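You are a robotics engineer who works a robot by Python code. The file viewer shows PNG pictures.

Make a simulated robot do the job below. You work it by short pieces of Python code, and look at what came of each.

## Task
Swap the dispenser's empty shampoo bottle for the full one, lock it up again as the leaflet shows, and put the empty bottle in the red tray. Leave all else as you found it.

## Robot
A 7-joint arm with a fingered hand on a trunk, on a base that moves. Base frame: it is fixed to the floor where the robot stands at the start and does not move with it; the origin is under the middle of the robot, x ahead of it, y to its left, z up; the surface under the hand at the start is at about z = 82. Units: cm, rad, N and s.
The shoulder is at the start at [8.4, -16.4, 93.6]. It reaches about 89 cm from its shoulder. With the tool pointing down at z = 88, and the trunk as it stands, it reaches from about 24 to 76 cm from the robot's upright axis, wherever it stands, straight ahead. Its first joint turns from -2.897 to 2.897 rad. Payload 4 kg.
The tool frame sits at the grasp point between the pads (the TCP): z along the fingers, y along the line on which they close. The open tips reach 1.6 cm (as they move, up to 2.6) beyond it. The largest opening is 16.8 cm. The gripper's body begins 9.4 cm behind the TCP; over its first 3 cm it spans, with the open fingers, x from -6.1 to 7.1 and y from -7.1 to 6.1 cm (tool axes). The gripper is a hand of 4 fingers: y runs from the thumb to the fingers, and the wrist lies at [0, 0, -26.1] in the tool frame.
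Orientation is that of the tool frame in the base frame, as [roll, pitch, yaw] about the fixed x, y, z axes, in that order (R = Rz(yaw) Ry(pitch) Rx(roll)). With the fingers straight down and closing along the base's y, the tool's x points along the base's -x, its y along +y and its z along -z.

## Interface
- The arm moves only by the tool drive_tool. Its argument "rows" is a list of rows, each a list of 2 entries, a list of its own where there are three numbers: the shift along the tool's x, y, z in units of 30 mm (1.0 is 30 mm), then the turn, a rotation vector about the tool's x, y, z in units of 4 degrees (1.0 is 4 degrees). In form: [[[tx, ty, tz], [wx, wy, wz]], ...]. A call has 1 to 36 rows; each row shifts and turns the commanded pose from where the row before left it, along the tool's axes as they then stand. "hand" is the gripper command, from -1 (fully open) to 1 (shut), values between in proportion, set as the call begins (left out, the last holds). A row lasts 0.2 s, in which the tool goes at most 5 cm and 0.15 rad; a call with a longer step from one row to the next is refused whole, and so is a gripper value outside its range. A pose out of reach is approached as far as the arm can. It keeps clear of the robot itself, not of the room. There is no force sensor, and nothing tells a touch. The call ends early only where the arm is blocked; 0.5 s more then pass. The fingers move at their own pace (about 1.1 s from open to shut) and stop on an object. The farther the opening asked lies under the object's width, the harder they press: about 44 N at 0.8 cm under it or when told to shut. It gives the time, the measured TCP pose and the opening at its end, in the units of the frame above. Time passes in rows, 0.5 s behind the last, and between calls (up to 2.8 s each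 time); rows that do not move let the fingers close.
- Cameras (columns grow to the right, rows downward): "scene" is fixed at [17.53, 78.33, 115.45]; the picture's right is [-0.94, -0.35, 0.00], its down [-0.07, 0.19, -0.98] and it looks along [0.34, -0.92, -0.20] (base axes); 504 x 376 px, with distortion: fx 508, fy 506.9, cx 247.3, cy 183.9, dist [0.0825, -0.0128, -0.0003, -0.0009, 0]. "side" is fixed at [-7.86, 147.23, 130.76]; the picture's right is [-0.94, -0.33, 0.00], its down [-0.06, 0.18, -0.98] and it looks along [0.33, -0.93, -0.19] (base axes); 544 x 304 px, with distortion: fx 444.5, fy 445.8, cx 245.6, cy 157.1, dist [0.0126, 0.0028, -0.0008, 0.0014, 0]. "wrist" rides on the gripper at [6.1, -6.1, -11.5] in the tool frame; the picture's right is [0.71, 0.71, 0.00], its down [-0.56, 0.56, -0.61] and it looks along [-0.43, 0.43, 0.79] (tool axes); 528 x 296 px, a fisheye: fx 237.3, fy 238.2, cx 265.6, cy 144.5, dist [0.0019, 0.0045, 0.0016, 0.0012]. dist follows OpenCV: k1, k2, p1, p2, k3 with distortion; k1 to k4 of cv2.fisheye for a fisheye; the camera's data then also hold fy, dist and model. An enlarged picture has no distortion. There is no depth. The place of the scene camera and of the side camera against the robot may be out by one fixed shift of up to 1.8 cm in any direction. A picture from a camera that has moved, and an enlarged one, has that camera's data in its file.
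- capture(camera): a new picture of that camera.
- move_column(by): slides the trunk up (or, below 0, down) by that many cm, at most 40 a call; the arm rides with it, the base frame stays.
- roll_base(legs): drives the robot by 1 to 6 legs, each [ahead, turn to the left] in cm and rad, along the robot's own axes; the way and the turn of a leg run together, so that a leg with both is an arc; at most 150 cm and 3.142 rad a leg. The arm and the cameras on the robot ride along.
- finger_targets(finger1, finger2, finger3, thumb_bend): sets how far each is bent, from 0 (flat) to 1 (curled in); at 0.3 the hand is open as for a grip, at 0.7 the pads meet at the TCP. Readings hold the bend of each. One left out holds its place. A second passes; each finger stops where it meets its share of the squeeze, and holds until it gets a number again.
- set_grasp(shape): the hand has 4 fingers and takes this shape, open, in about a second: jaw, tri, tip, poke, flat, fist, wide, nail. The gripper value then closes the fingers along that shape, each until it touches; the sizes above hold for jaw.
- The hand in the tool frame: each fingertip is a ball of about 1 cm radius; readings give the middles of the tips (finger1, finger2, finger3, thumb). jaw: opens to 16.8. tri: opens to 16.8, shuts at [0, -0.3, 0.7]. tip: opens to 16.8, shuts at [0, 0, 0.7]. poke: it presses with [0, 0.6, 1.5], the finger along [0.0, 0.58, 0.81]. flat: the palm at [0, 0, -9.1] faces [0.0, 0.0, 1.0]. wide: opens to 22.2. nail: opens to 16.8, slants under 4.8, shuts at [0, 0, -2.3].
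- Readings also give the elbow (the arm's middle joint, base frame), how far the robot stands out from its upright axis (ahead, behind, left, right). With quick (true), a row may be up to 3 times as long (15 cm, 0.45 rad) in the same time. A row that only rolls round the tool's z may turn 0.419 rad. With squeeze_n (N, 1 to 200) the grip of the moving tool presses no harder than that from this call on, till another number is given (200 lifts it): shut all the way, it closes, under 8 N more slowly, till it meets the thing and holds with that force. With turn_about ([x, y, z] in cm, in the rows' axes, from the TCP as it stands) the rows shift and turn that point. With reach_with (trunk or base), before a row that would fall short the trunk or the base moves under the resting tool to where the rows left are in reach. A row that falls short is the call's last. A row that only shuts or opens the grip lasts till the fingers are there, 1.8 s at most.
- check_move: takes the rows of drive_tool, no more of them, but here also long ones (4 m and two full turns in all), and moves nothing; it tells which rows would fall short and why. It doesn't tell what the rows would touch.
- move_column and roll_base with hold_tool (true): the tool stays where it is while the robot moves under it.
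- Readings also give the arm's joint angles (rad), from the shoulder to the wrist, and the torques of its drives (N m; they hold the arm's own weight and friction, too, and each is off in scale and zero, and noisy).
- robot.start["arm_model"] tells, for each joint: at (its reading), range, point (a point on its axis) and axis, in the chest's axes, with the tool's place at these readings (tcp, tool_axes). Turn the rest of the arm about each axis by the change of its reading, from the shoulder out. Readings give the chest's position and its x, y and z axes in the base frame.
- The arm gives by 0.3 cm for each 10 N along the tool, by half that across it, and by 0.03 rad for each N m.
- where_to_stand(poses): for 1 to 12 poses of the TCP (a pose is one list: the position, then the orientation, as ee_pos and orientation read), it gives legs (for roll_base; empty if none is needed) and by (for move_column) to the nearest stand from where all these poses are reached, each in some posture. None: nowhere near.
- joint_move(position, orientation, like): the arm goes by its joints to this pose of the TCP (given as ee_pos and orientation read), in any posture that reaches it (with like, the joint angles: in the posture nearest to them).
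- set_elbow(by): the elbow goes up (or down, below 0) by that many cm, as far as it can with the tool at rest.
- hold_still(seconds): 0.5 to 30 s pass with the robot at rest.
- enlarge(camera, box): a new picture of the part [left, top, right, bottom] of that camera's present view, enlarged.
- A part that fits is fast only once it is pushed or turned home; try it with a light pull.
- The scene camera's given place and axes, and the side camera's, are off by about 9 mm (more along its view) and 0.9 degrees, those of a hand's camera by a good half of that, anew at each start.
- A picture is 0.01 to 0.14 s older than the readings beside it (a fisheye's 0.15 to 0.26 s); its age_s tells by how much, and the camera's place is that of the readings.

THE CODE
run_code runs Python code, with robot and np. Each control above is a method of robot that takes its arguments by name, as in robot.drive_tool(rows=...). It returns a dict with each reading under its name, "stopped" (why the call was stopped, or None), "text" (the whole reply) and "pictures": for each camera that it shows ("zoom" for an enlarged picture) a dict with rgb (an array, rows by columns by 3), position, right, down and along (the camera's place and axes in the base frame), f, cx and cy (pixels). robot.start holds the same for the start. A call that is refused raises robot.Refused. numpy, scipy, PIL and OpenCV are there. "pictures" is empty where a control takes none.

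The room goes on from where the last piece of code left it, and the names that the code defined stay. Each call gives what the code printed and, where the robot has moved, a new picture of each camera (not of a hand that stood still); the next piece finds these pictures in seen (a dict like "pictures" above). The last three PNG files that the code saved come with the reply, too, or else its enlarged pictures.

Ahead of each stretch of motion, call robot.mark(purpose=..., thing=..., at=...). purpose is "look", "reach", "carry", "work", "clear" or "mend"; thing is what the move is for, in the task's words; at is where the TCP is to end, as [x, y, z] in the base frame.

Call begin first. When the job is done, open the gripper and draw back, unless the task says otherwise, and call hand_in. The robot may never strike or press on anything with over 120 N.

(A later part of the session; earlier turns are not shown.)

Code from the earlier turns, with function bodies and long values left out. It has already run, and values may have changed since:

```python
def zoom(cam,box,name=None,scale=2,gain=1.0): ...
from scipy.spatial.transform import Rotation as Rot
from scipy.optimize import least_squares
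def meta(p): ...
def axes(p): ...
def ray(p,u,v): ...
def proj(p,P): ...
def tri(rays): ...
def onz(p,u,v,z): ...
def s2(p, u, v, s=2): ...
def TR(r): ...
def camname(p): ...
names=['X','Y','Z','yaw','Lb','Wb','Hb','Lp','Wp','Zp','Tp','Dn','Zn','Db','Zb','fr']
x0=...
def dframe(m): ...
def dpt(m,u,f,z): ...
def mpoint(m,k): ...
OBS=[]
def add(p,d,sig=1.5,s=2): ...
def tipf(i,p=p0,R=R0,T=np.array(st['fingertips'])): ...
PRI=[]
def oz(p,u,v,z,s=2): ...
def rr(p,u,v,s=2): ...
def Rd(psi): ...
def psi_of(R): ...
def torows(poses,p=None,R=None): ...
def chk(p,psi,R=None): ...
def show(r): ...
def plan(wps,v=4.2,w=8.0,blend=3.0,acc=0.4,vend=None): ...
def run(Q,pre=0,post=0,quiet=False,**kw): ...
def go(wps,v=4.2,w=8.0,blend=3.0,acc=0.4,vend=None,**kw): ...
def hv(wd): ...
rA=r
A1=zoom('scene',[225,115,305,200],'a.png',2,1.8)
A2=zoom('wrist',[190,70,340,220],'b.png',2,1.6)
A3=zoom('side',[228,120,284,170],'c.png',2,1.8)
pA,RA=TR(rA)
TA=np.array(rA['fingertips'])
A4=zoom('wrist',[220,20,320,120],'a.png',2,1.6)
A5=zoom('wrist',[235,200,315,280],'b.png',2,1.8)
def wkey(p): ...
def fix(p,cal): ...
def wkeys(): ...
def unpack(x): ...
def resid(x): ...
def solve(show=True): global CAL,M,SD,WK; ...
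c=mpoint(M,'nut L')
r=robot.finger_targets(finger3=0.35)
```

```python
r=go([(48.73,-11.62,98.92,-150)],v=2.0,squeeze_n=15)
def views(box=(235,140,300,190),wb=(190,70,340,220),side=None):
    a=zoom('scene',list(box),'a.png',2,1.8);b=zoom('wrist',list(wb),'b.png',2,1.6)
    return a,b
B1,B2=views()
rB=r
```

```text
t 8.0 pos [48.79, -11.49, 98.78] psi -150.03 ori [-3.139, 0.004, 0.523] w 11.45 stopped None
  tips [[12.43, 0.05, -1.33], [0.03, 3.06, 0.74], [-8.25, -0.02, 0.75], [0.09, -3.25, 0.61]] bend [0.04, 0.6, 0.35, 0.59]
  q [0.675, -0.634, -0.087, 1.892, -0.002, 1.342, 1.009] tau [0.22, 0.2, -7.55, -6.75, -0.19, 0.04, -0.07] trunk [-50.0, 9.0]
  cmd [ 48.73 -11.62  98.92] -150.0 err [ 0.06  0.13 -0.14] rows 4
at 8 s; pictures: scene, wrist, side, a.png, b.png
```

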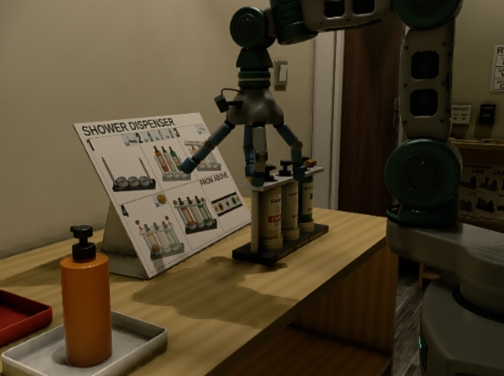

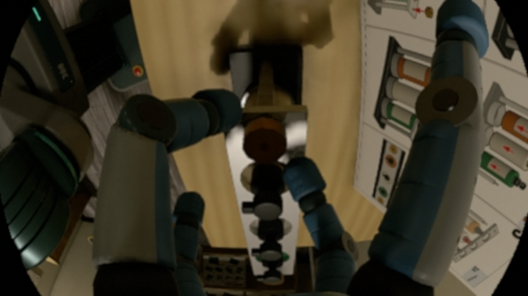

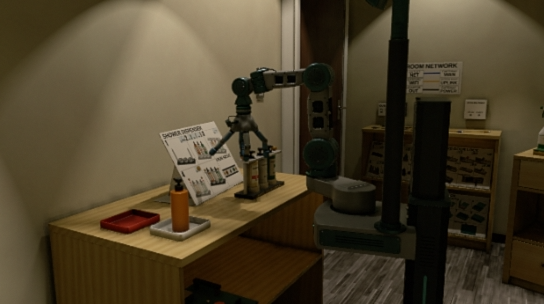

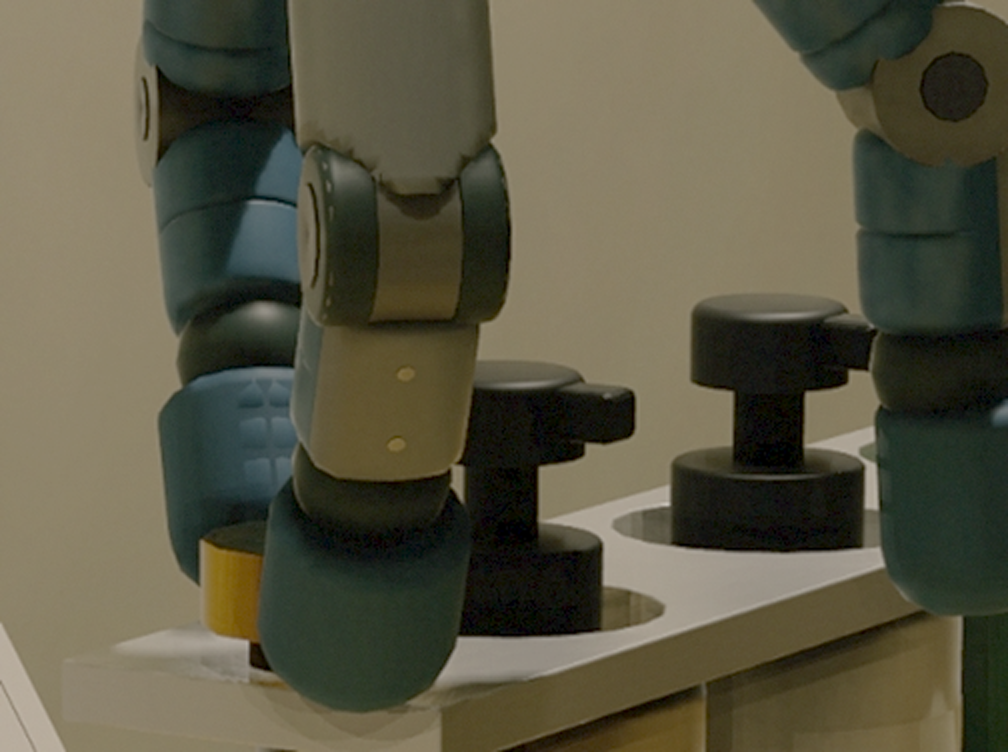

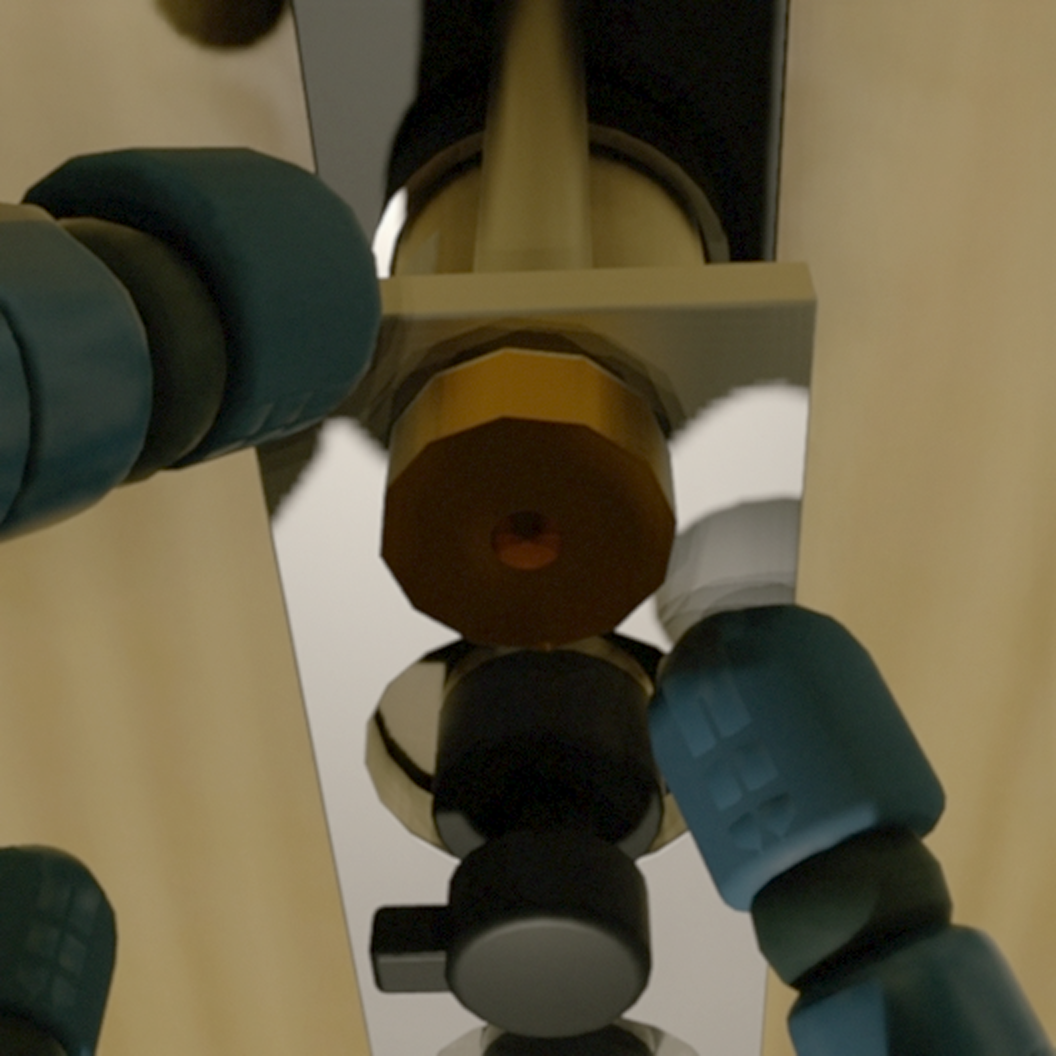

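```python
add(B2,{'nut L':(527,539),'plate BL t':(816,300),'plate BL b':(806,263),'pump 1':(549,977)},4)
solve()
for k in['nut L','nut R']:print(k,mpoint(M,k))
pB,RB=TR(rB);TB=np.array(rB['fingertips'])@RB.T+pB
for i,(u,v) in((2,(965,616)),(3,(355,711))):
    o,d=rr(B1,u,v);t=(TB[i]-o)@d;print('tip',i,TB[i],'lowest',o+t*d)
robot.mark(purpose='work',thing='left thumb nut',at=[48.75,-11.55,98.85])
r=robot.finger_targets(finger2=0.7,thumb_bend=0.7);show(r)
C1,C2=views()
```

```text
{'X': (46.162, 0.05), 'Y': (-23.047, 0.06), 'Z': (81.942, 0.09), 'yaw': (-0.22, 0.0), 'Lb': (26.844, 0.12), 'Wb': (8.431, 0.04), 'Hb': (1.478, 0.03), 'Lp': (26.514, 0.13), 'Wp': (5.552, 0.03), 'Zp': (14.93, 0.06), 'Tp': (0.761, 0.03), 'Dn': (11.816, 0.06), 'Zn': (16.568, 0.06), 'Db': (7.202, 0.05), 'Zb': (18.012, 0.06), 'fr': (0.22, 0.05)}
{'scene': array([ 0.3  , -0.248,  0.535, -0.007, -0.001, -0.001]), 'side': array([-0.063,  0.315, -0.068, -0.003,  0.002, -0.017]), 'wrist': array([-0.012, -0.755,  0.276,  0.002,  0.   ,  0.005]), 'shift': array([-0.281, -0.425, -0.173])}
rms 0.6210810267609492 []
nut L [ 48.746 -11.518  98.51 ]
nut R [ 43.578 -34.577  98.51 ]
tip 2 [ 41.629 -15.593  98.063] lowest [ 41.343 -15.513  97.274]
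tip 3 [47.242 -8.629 98.178] lowest [47.084 -8.429 96.99 ]
t 9.3 pos [48.75, -11.39, 98.93] psi -150.04 ori [-3.135, 0.002, 0.523] w 11.38 stopped None
  tips [[12.43, 0.05, -1.33], [0.0, 2.2, 0.83], [-8.25, -0.02, 0.75], [0.02, -2.16, 1.27]] bend [0.04, 0.63, 0.35, 0.68]
  q [0.674, -0.63, -0.089, 1.888, -0.014, 1.346, 1.018] tau [1.09, 1.31, -6.19, -6.59, 0.23, 0.0, -0.12] trunk [-50.0, 9.0]
at 9 s; pictures: scene, wrist, side, a.png, b.png
```

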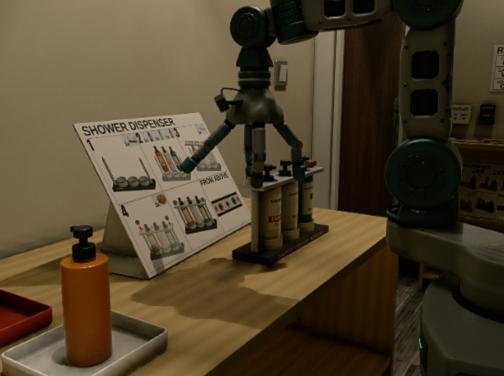

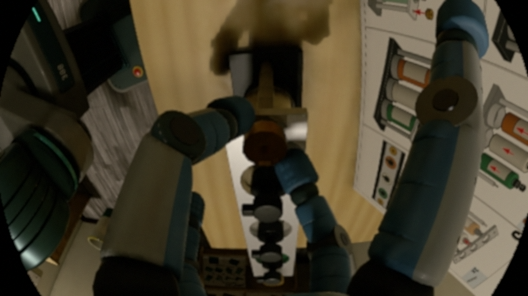

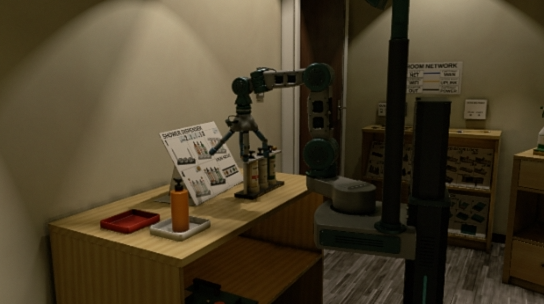

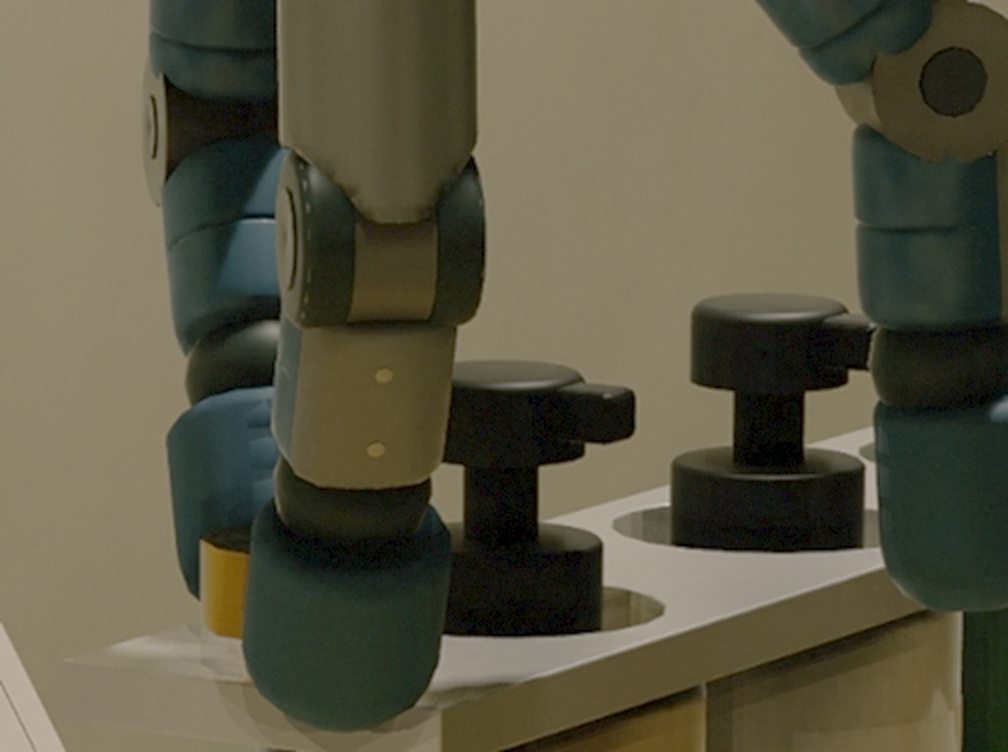

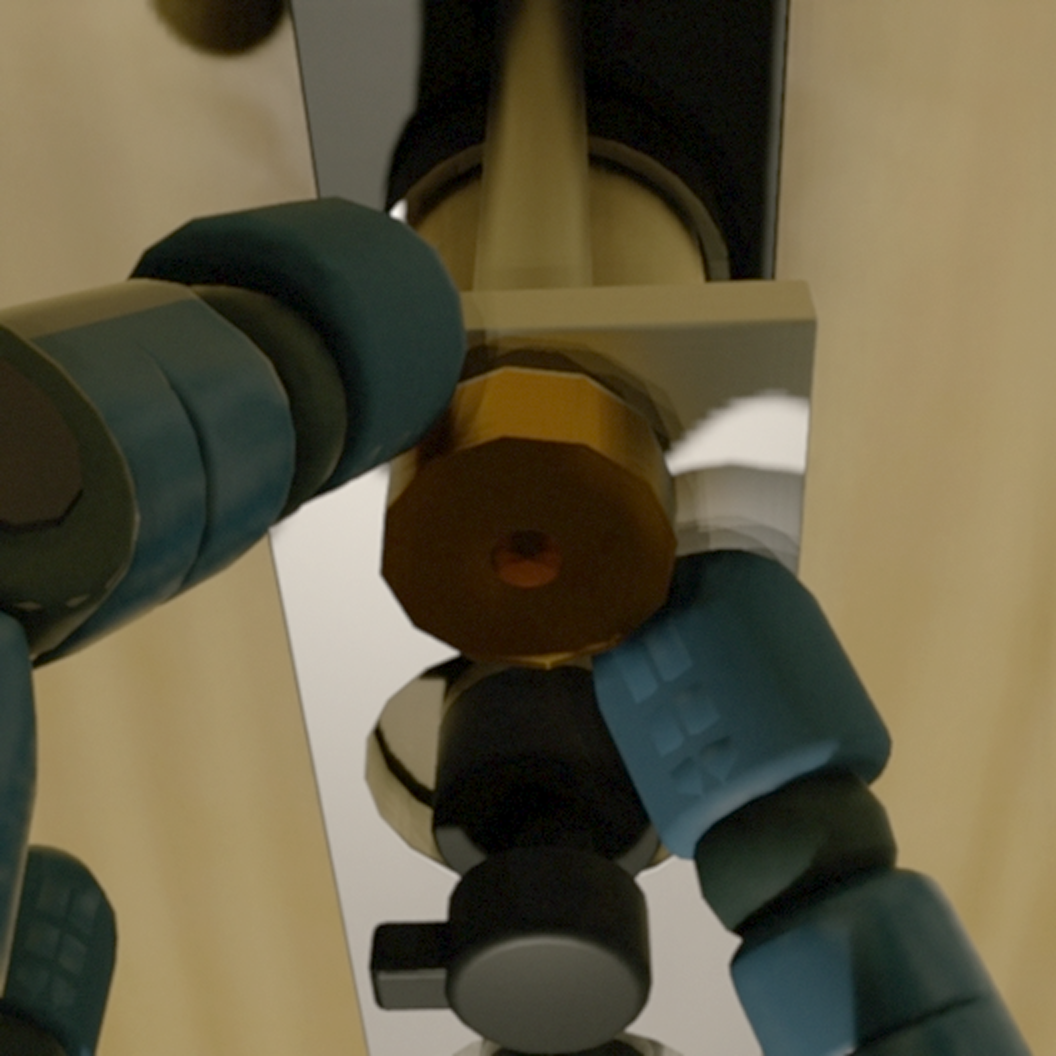

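```python
r=robot.finger_targets(finger2=0.65,thumb_bend=0.645);show(r)
C1,C2=views()
```

```text
t 10.6 pos [48.7, -11.63, 98.79] psi -150.15 ori [-3.137, 0.004, 0.521] w 11.53 stopped None
  tips [[12.43, 0.05, -1.33], [-0.02, 2.14, 0.71], [-8.25, -0.02, 0.75], [0.01, -3.02, 1.22]] bend [0.04, 0.65, 0.35, 0.65]
  q [0.675, -0.634, -0.091, 1.894, -0.003, 1.342, 1.009] tau [-1.08, -0.78, -7.03, -6.94, -0.3, 0.36, -0.15] trunk [-50.0, 9.0]
at 11 s; pictures: scene, wrist, side, a.png, b.png
```

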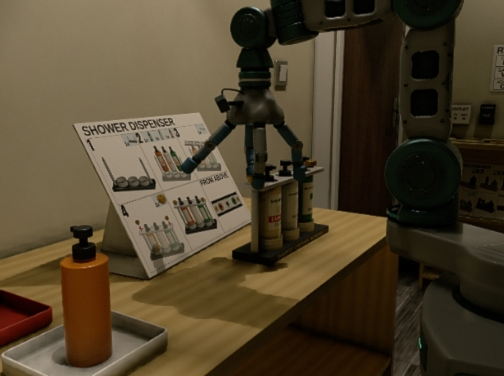

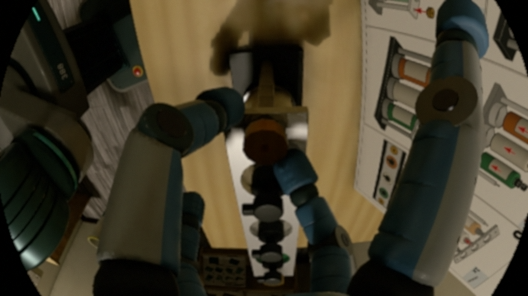

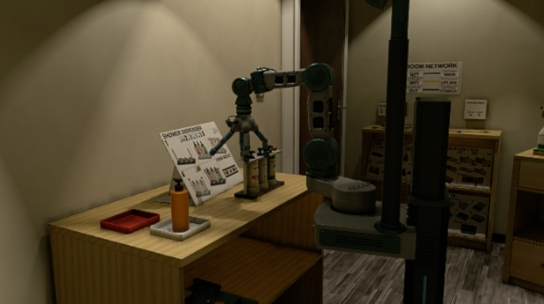

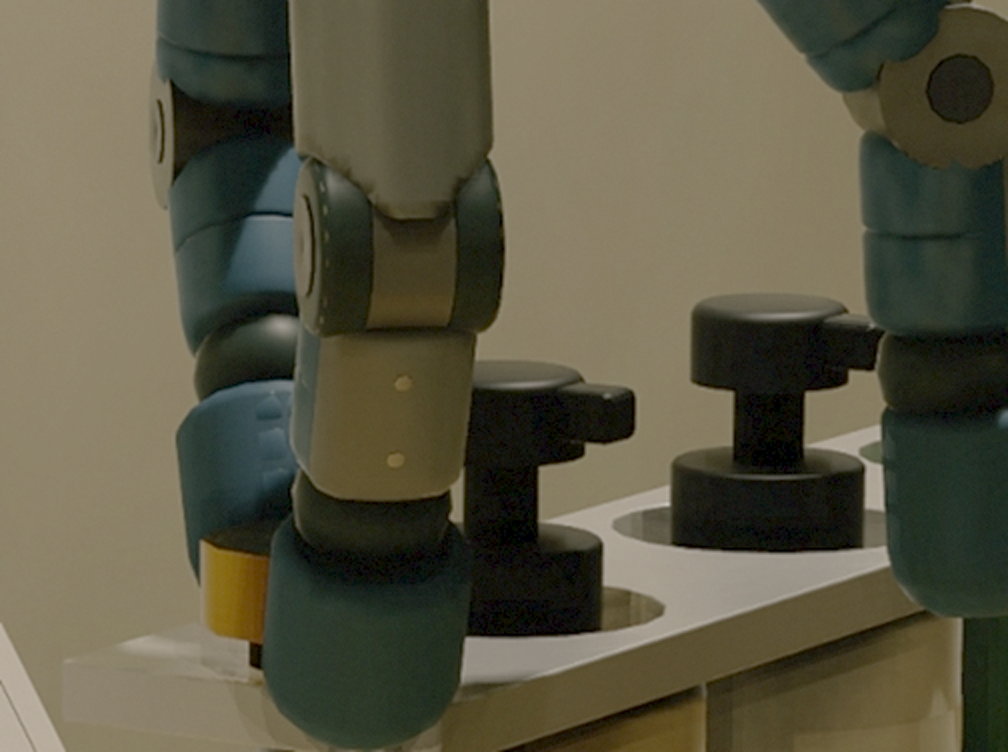

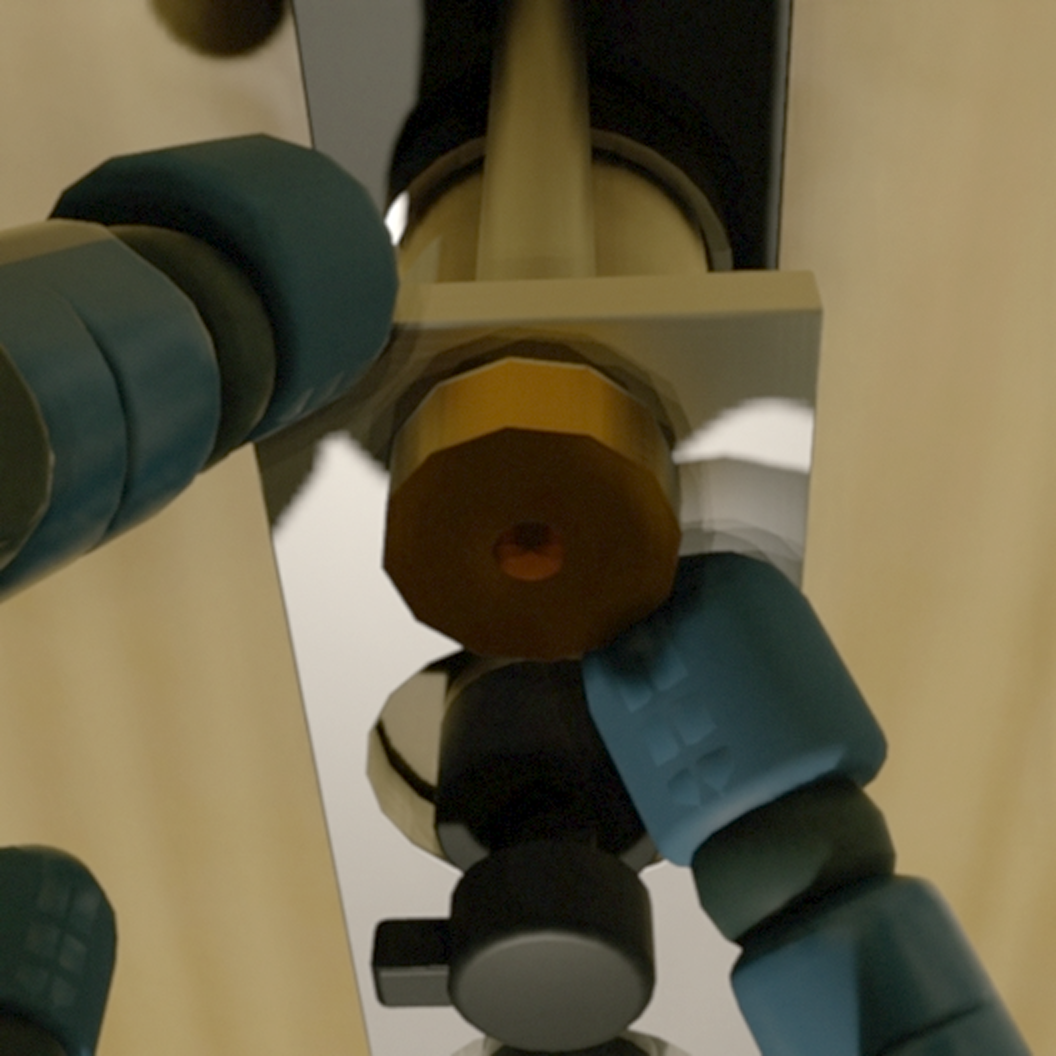

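```python
robot.mark(purpose='mend',thing='left thumb nut',at=[48.75,-11.55,98.85])
r=robot.finger_targets(finger1=0.6,finger2=0.35,finger3=0.6,thumb_bend=0.15);show(r)
```

```text
t 11.9 pos [48.74, -11.55, 99.17] psi -149.86 ori [3.139, 0.0, 0.526] w 11.39 stopped None
  tips [[9.78, 0.04, 0.61], [-0.05, 3.58, 1.05], [-5.25, 0.04, 0.95], [0.01, -8.31, 1.02]] bend [0.26, 0.57, 0.49, 0.31]
  q [0.674, -0.639, -0.096, 1.892, 0.014, 1.344, 0.997] tau [-0.28, -0.12, -5.68, -5.86, 0.11, -0.02, -0.12] trunk [-50.0, 9.0]
at 12 s; pictures: scene, wrist, side
```

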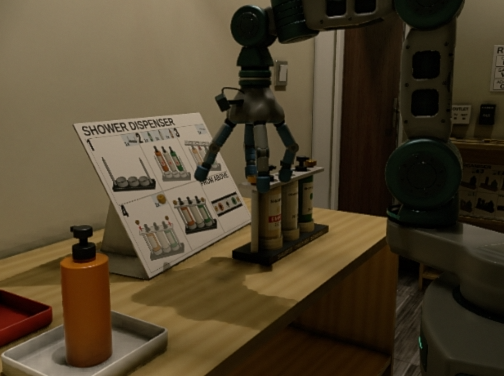

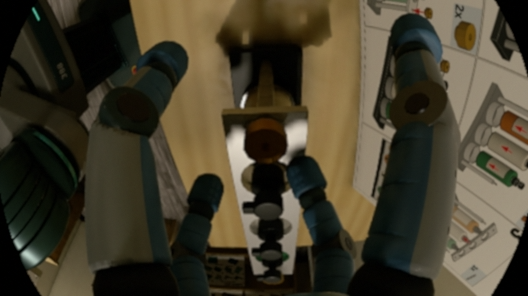

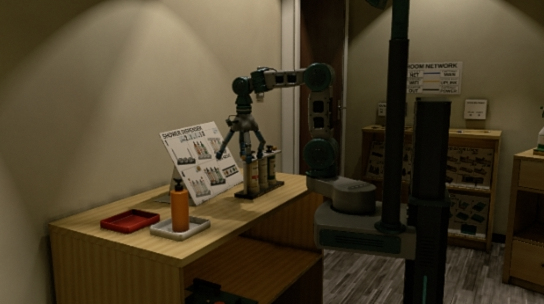

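```python
r=go([(48.73,-11.62,99.6,-150)],v=1.0,post=2)
C1,C2=views()
```

```text
t 13.2 pos [48.72, -11.64, 99.56] psi -150.03 ori [-3.141, 0.001, 0.523] w 11.45 stopped None
  tips [[6.12, -0.01, 1.56], [-0.01, 6.37, 1.2], [-3.01, 0.07, 0.71], [-0.01, -11.32, -0.33]] bend [0.45, 0.43, 0.6, 0.16]
  q [0.672, -0.632, -0.096, 1.876, 0.002, 1.363, 1.002] tau [-0.45, -0.2, -7.02, -6.93, -0.17, 0.06, -0.09] trunk [-50.0, 9.0]
  cmd [ 48.73 -11.62  99.6 ] -150.0 err [-0.01 -0.02 -0.04] rows 4
at 13 s; pictures: scene, wrist, side, a.png, b.png
```

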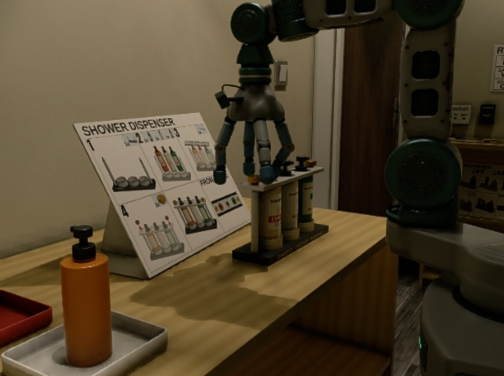

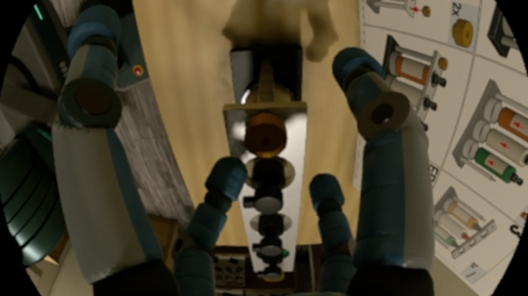

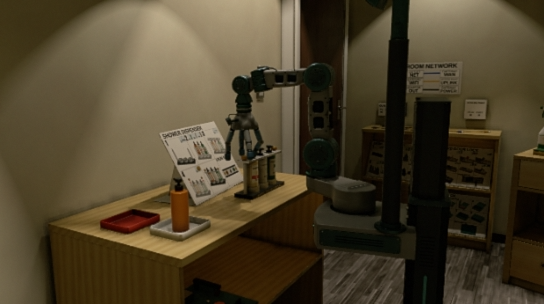

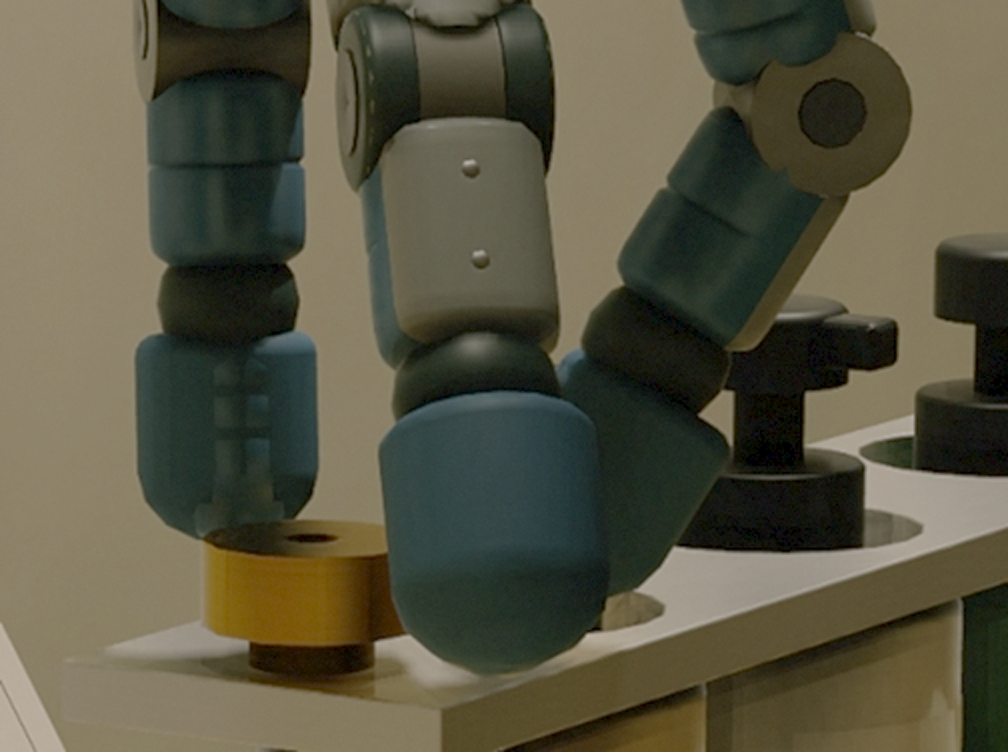

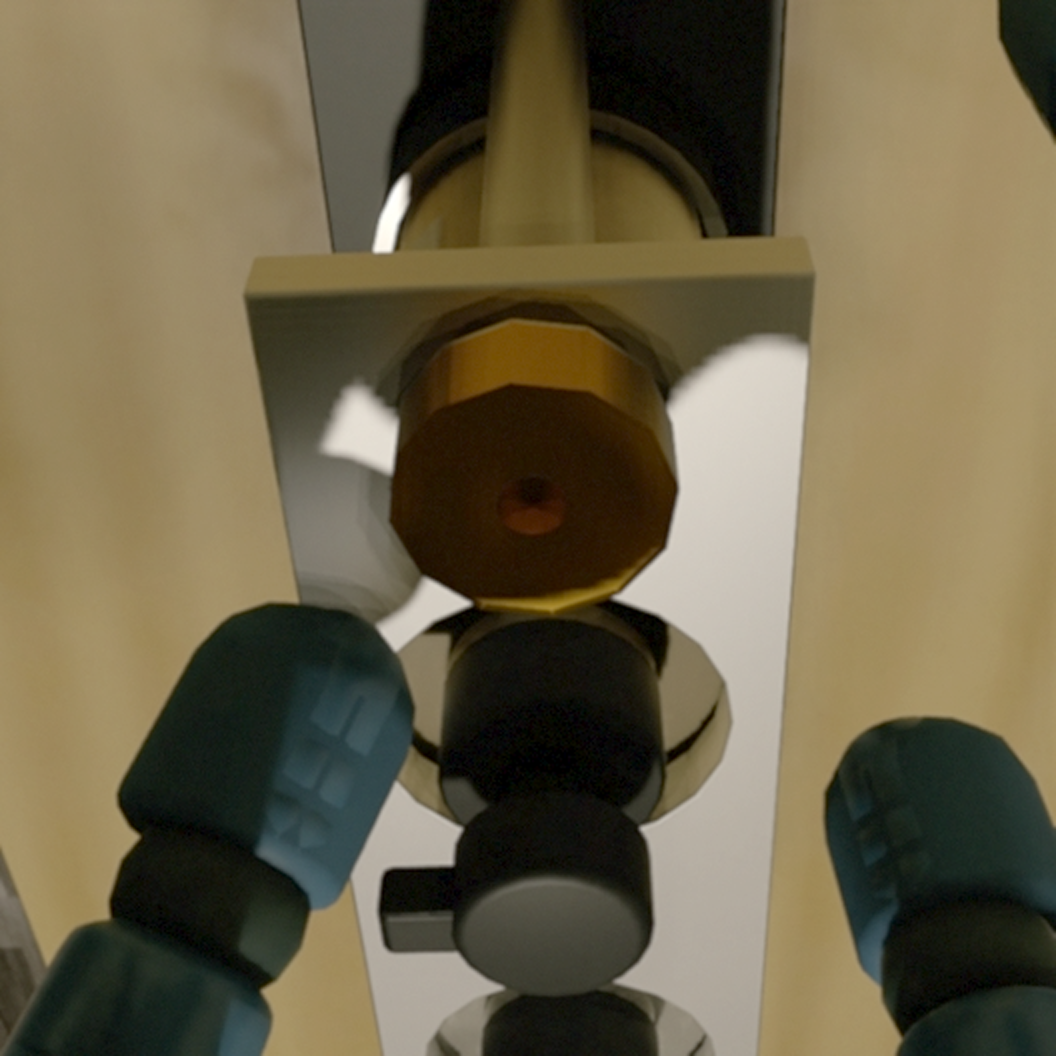

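```python
add(C2,{'nut L':(532,505),'plate FL t':(245,296),'plate FL b':(254,258),'plate BL t':(815,273),'plate BL b':(805,237),'pump 1':(554,936)},4)
r=robot.hold_still(seconds=0.8);show(r)
T=np.array(r['fingertips'])
if abs(T[1,1]-8.25)<.35 and T[0,0]<4:
    robot.mark(purpose='reach',thing='left thumb nut',at=[48.75,-11.55,98.9])
    r=go([(48.74,-11.55,99.6,-240)],w=20,acc=.5)
    E1,E2=views();rE=r
```

```text
t 14.0 pos [48.72, -11.63, 99.56] psi -150.03 ori [-3.141, 0.001, 0.523] w 10.98 stopped None
  tips [[5.14, 0.03, 1.44], [-0.05, 7.93, 0.88], [-3.01, 0.07, 0.71], [-0.01, -11.32, -0.33]] bend [0.49, 0.37, 0.6, 0.16]
  q [0.672, -0.632, -0.096, 1.876, 0.003, 1.363, 1.002] tau [-0.4, -0.18, -7.05, -6.95, -0.1, 0.04, -0.09] trunk [-50.0, 9.0]
at 14 s; pictures: scene, wrist, side
```

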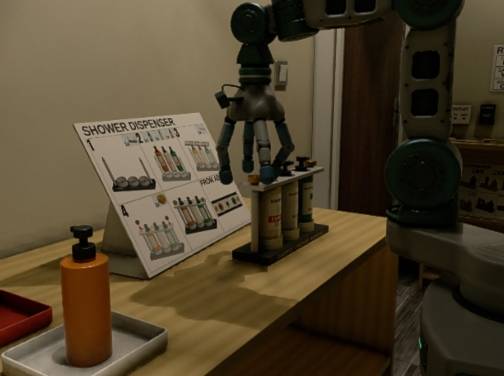

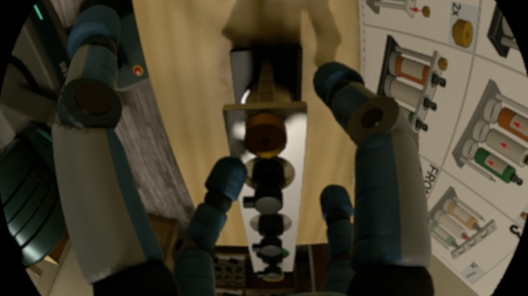

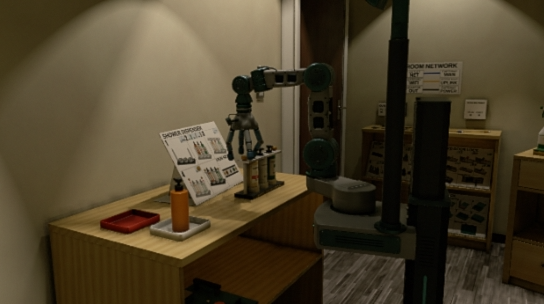

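```python
robot.mark(purpose='reach',thing='left thumb nut',at=[48.75,-11.55,98.9])
r=go([(48.74,-11.55,99.6,-240)],w=15,acc=.5,pre=1)
E1,E2=views();rE=r
```

```text
t 16.1 pos [48.71, -11.51, 99.5] psi -240.22 ori [-3.14, -0.002, -1.051] w 10.37 stopped None
  tips [[3.4, -0.01, 0.99], [-0.06, 8.28, 0.7], [-3.01, 0.07, 0.71], [-0.01, -11.32, -0.33]] bend [0.58, 0.35, 0.6, 0.16]
  q [0.449, -0.297, -0.162, 1.944, 0.01, 1.356, 2.461] tau [-0.35, -0.5, -6.08, -6.99, -0.05, 0.01, -0.11] trunk [-50.0, 9.0]
  cmd [ 48.74 -11.55  99.6 ] -240.0 err [-0.03  0.04 -0.1 ] rows 8
at 16 s; pictures: scene, wrist, side, a.png, b.png
```

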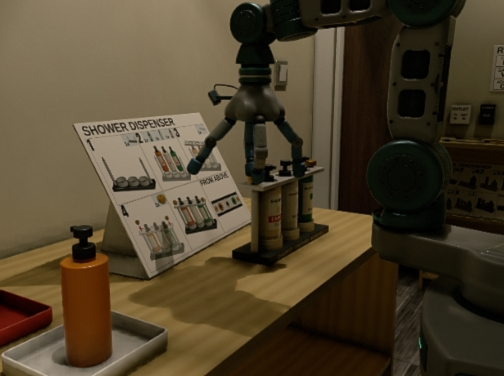

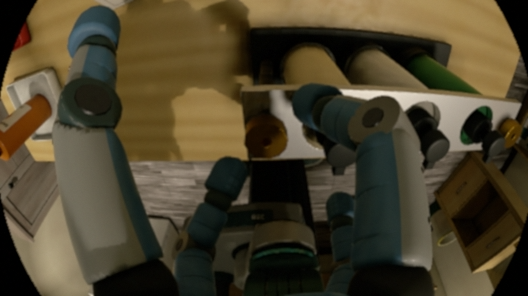

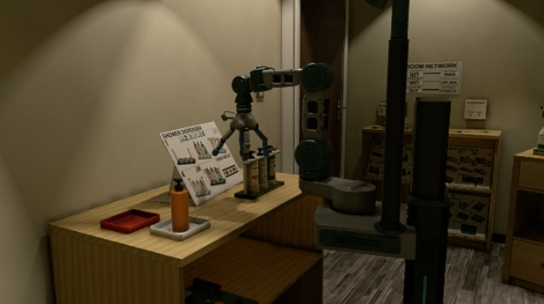

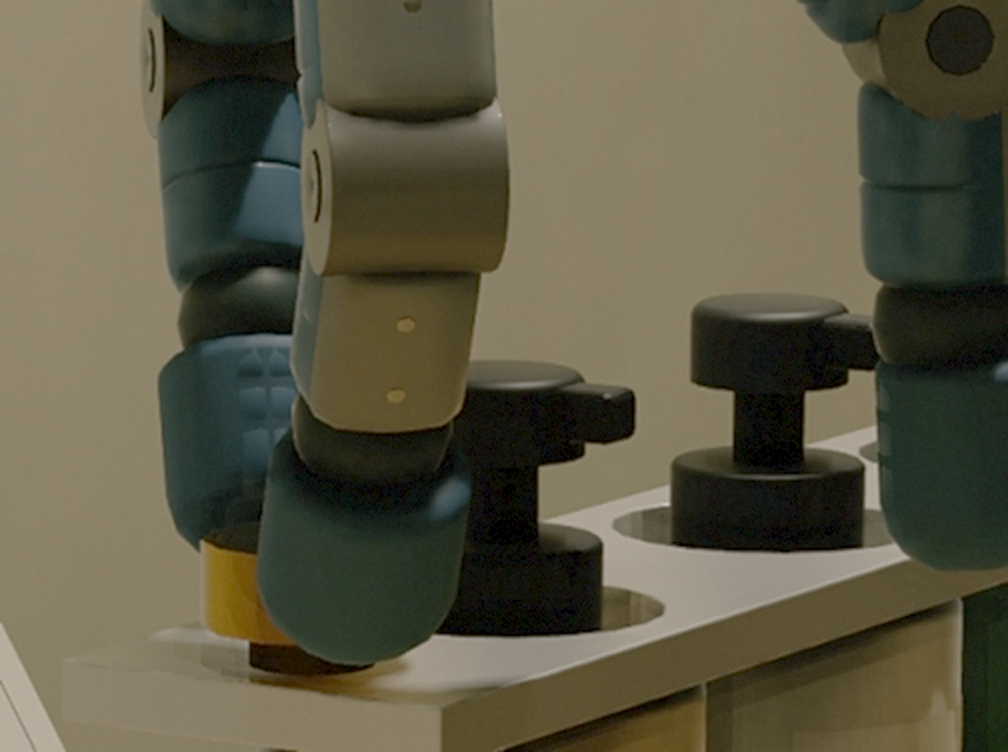

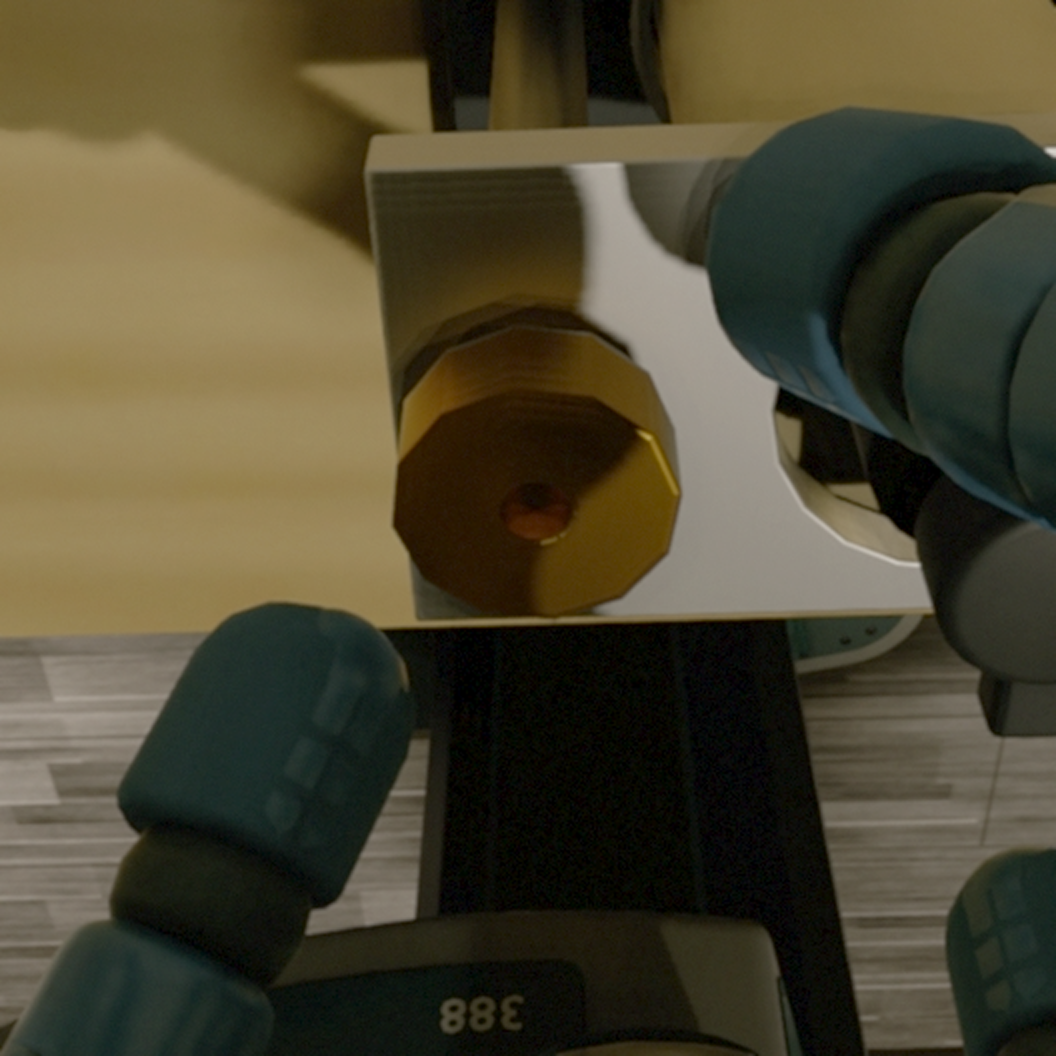

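```python
add(E2,{'nut L':(537,511),'plate BL t':(366,173),'plate BL b':(372,136),'plate FL t':(416,619)},4)
solve()
for k in['nut L','nut R']:print(k,mpoint(M,k))
r=go([(48.75,-11.54,99.0,-240)],v=1.0,post=1)
robot.mark(purpose='work',thing='left thumb nut',at=[48.75,-11.54,98.9])
r=robot.finger_targets(finger1=0.7,finger3=0.7);show(r)
G1,G2=views()
```

```text
{'X': (46.161, 0.04), 'Y': (-23.048, 0.06), 'Z': (81.939, 0.08), 'yaw': (-0.221, 0.0), 'Lb': (26.828, 0.11), 'Wb': (8.432, 0.04), 'Hb': (1.478, 0.03), 'Lp': (26.518, 0.11), 'Wp': (5.555, 0.03), 'Zp': (14.934, 0.05), 'Tp': (0.759, 0.03), 'Dn': (11.805, 0.05), 'Zn': (16.569, 0.06), 'Db': (7.194, 0.04), 'Zb': (18.014, 0.06), 'fr': (0.219, 0.05)}
{'scene': array([ 0.298, -0.253,  0.536, -0.007, -0.001, -0.001]), 'side': array([-0.073,  0.307, -0.072, -0.003,  0.002, -0.017]), 'wrist': array([ 0.023, -0.802,  0.313,  0.002,  0.001,  0.004]), 'shift': array([-0.259, -0.421, -0.151])}
rms 0.6055710096991221 []
nut L [ 48.748 -11.53   98.507]
nut R [ 43.573 -34.565  98.507]
t 16.8 pos [48.77, -11.45, 99.02] psi -239.93 ori [-3.14, -0.003, -1.046] w 10.25 stopped None
  tips [[3.1, 0.01, 0.68], [-0.06, 8.28, 0.7], [-3.01, 0.07, 0.71], [-0.01, -11.32, -0.33]] bend [0.6, 0.35, 0.6, 0.16]
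  q [0.449, -0.298, -0.161, 1.958, 0.012, 1.34, 2.456] tau [-0.48, -0.04, -6.38, -6.89, -0.19, -0.08, -0.1] trunk [-50.0, 9.0]
  cmd [ 48.75 -11.54  99.  ] -240.0 err [0.02 0.09 0.02] rows 3
t 18.1 pos [48.77, -11.45, 99.07] psi -239.93 ori [-3.14, -0.005, -1.046] w 10.09 stopped None
  tips [[2.3, -0.02, 0.96], [-0.06, 8.28, 0.7], [-2.21, 0.03, 0.79], [-0.01, -11.32, -0.33]] bend [0.64, 0.35, 0.63, 0.16]
  q [0.449, -0.298, -0.161, 1.957, 0.012, 1.34, 2.456] tau [-0.53, -0.03, -6.22, -6.88, -0.1, 0.1, -0.09] trunk [-50.0, 9.0]
at 18 s; pictures: scene, wrist, side, a.png, b.png
```

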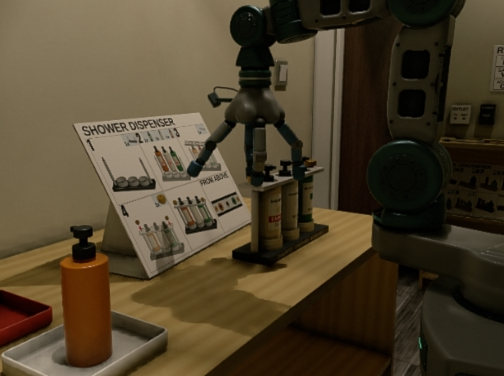

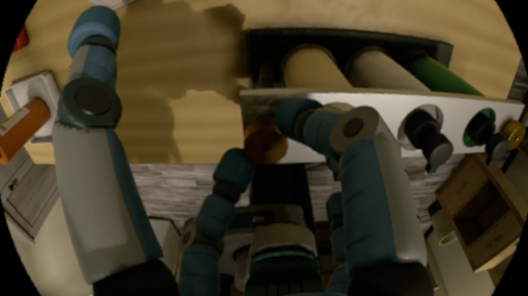

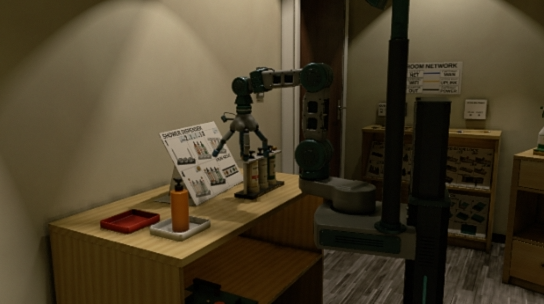

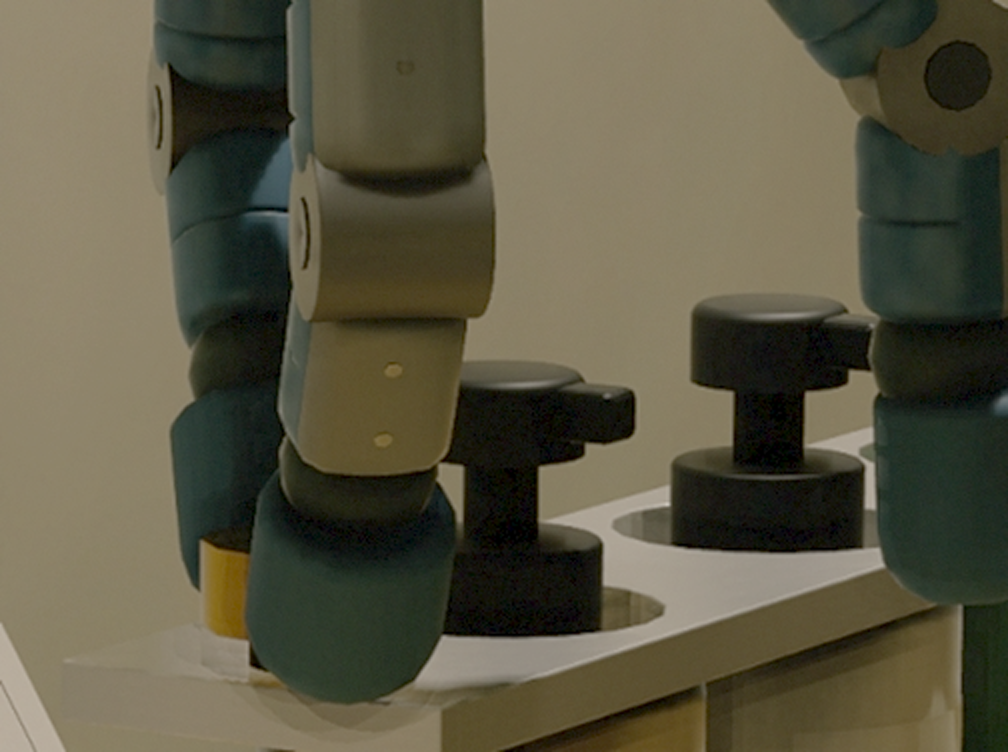

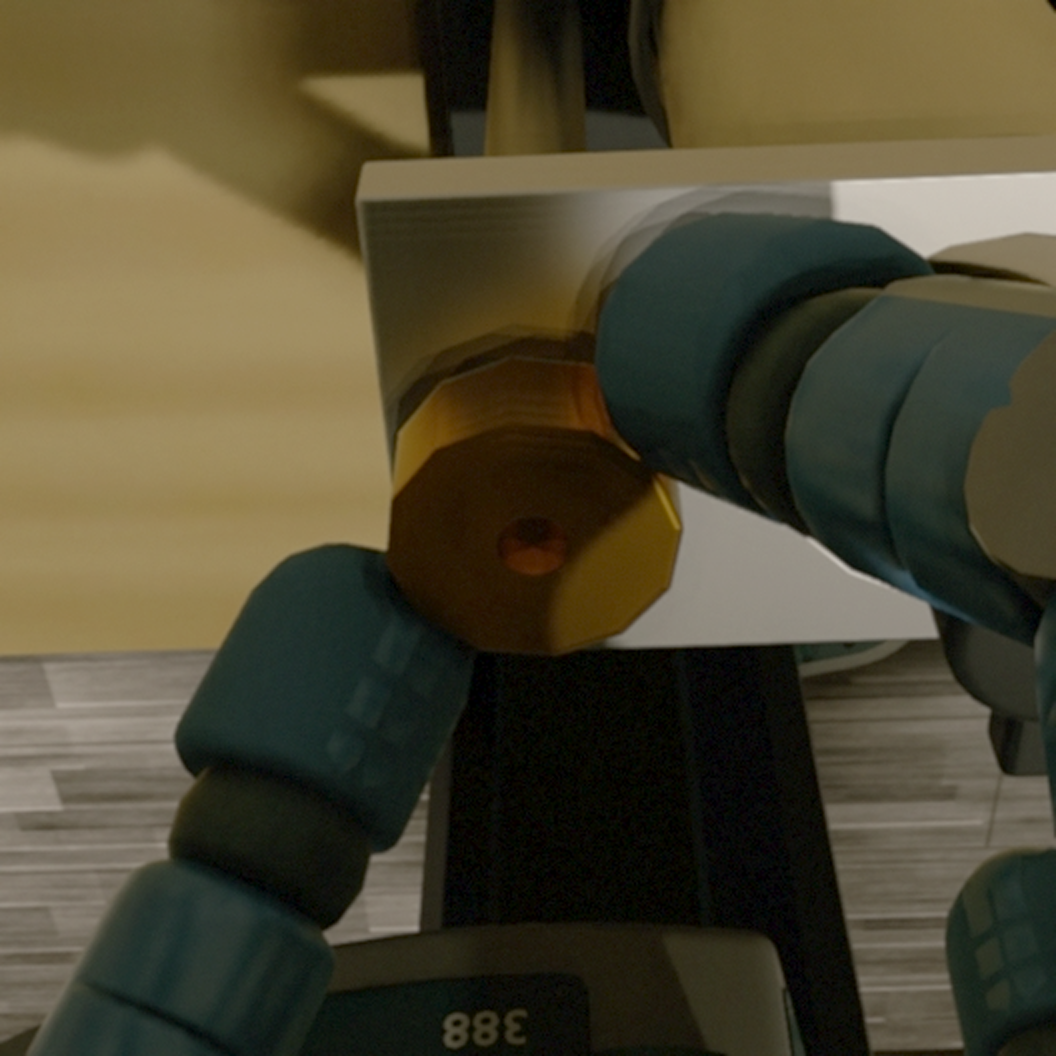

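```python
NB=[238,158,280,190]
r=go([(48.75,-11.54,99.0,-195)],w=9,acc=.34,pre=1)
G1b,G2b=views()
```

```text
t 20.2 pos [48.73, -11.5, 99.19] psi -194.9 ori [-3.14, -0.002, -0.26] w 10.07 stopped None
  tips [[2.1, -0.01, 1.14], [-0.06, 8.28, 0.7], [-2.14, 0.02, 1.13], [-0.01, -11.32, -0.33]] bend [0.63, 0.35, 0.63, 0.16]
  q [0.571, -0.48, -0.133, 1.927, -0.005, 1.344, 1.745] tau [-0.55, -0.57, -5.95, -5.93, -0.21, -0.07, -0.14] trunk [-50.0, 9.0]
  cmd [ 48.75 -11.54  99.  ] -195.0 err [-0.02  0.04  0.19] rows 8
at 20 s; pictures: scene, wrist, side, a.png, b.png
```

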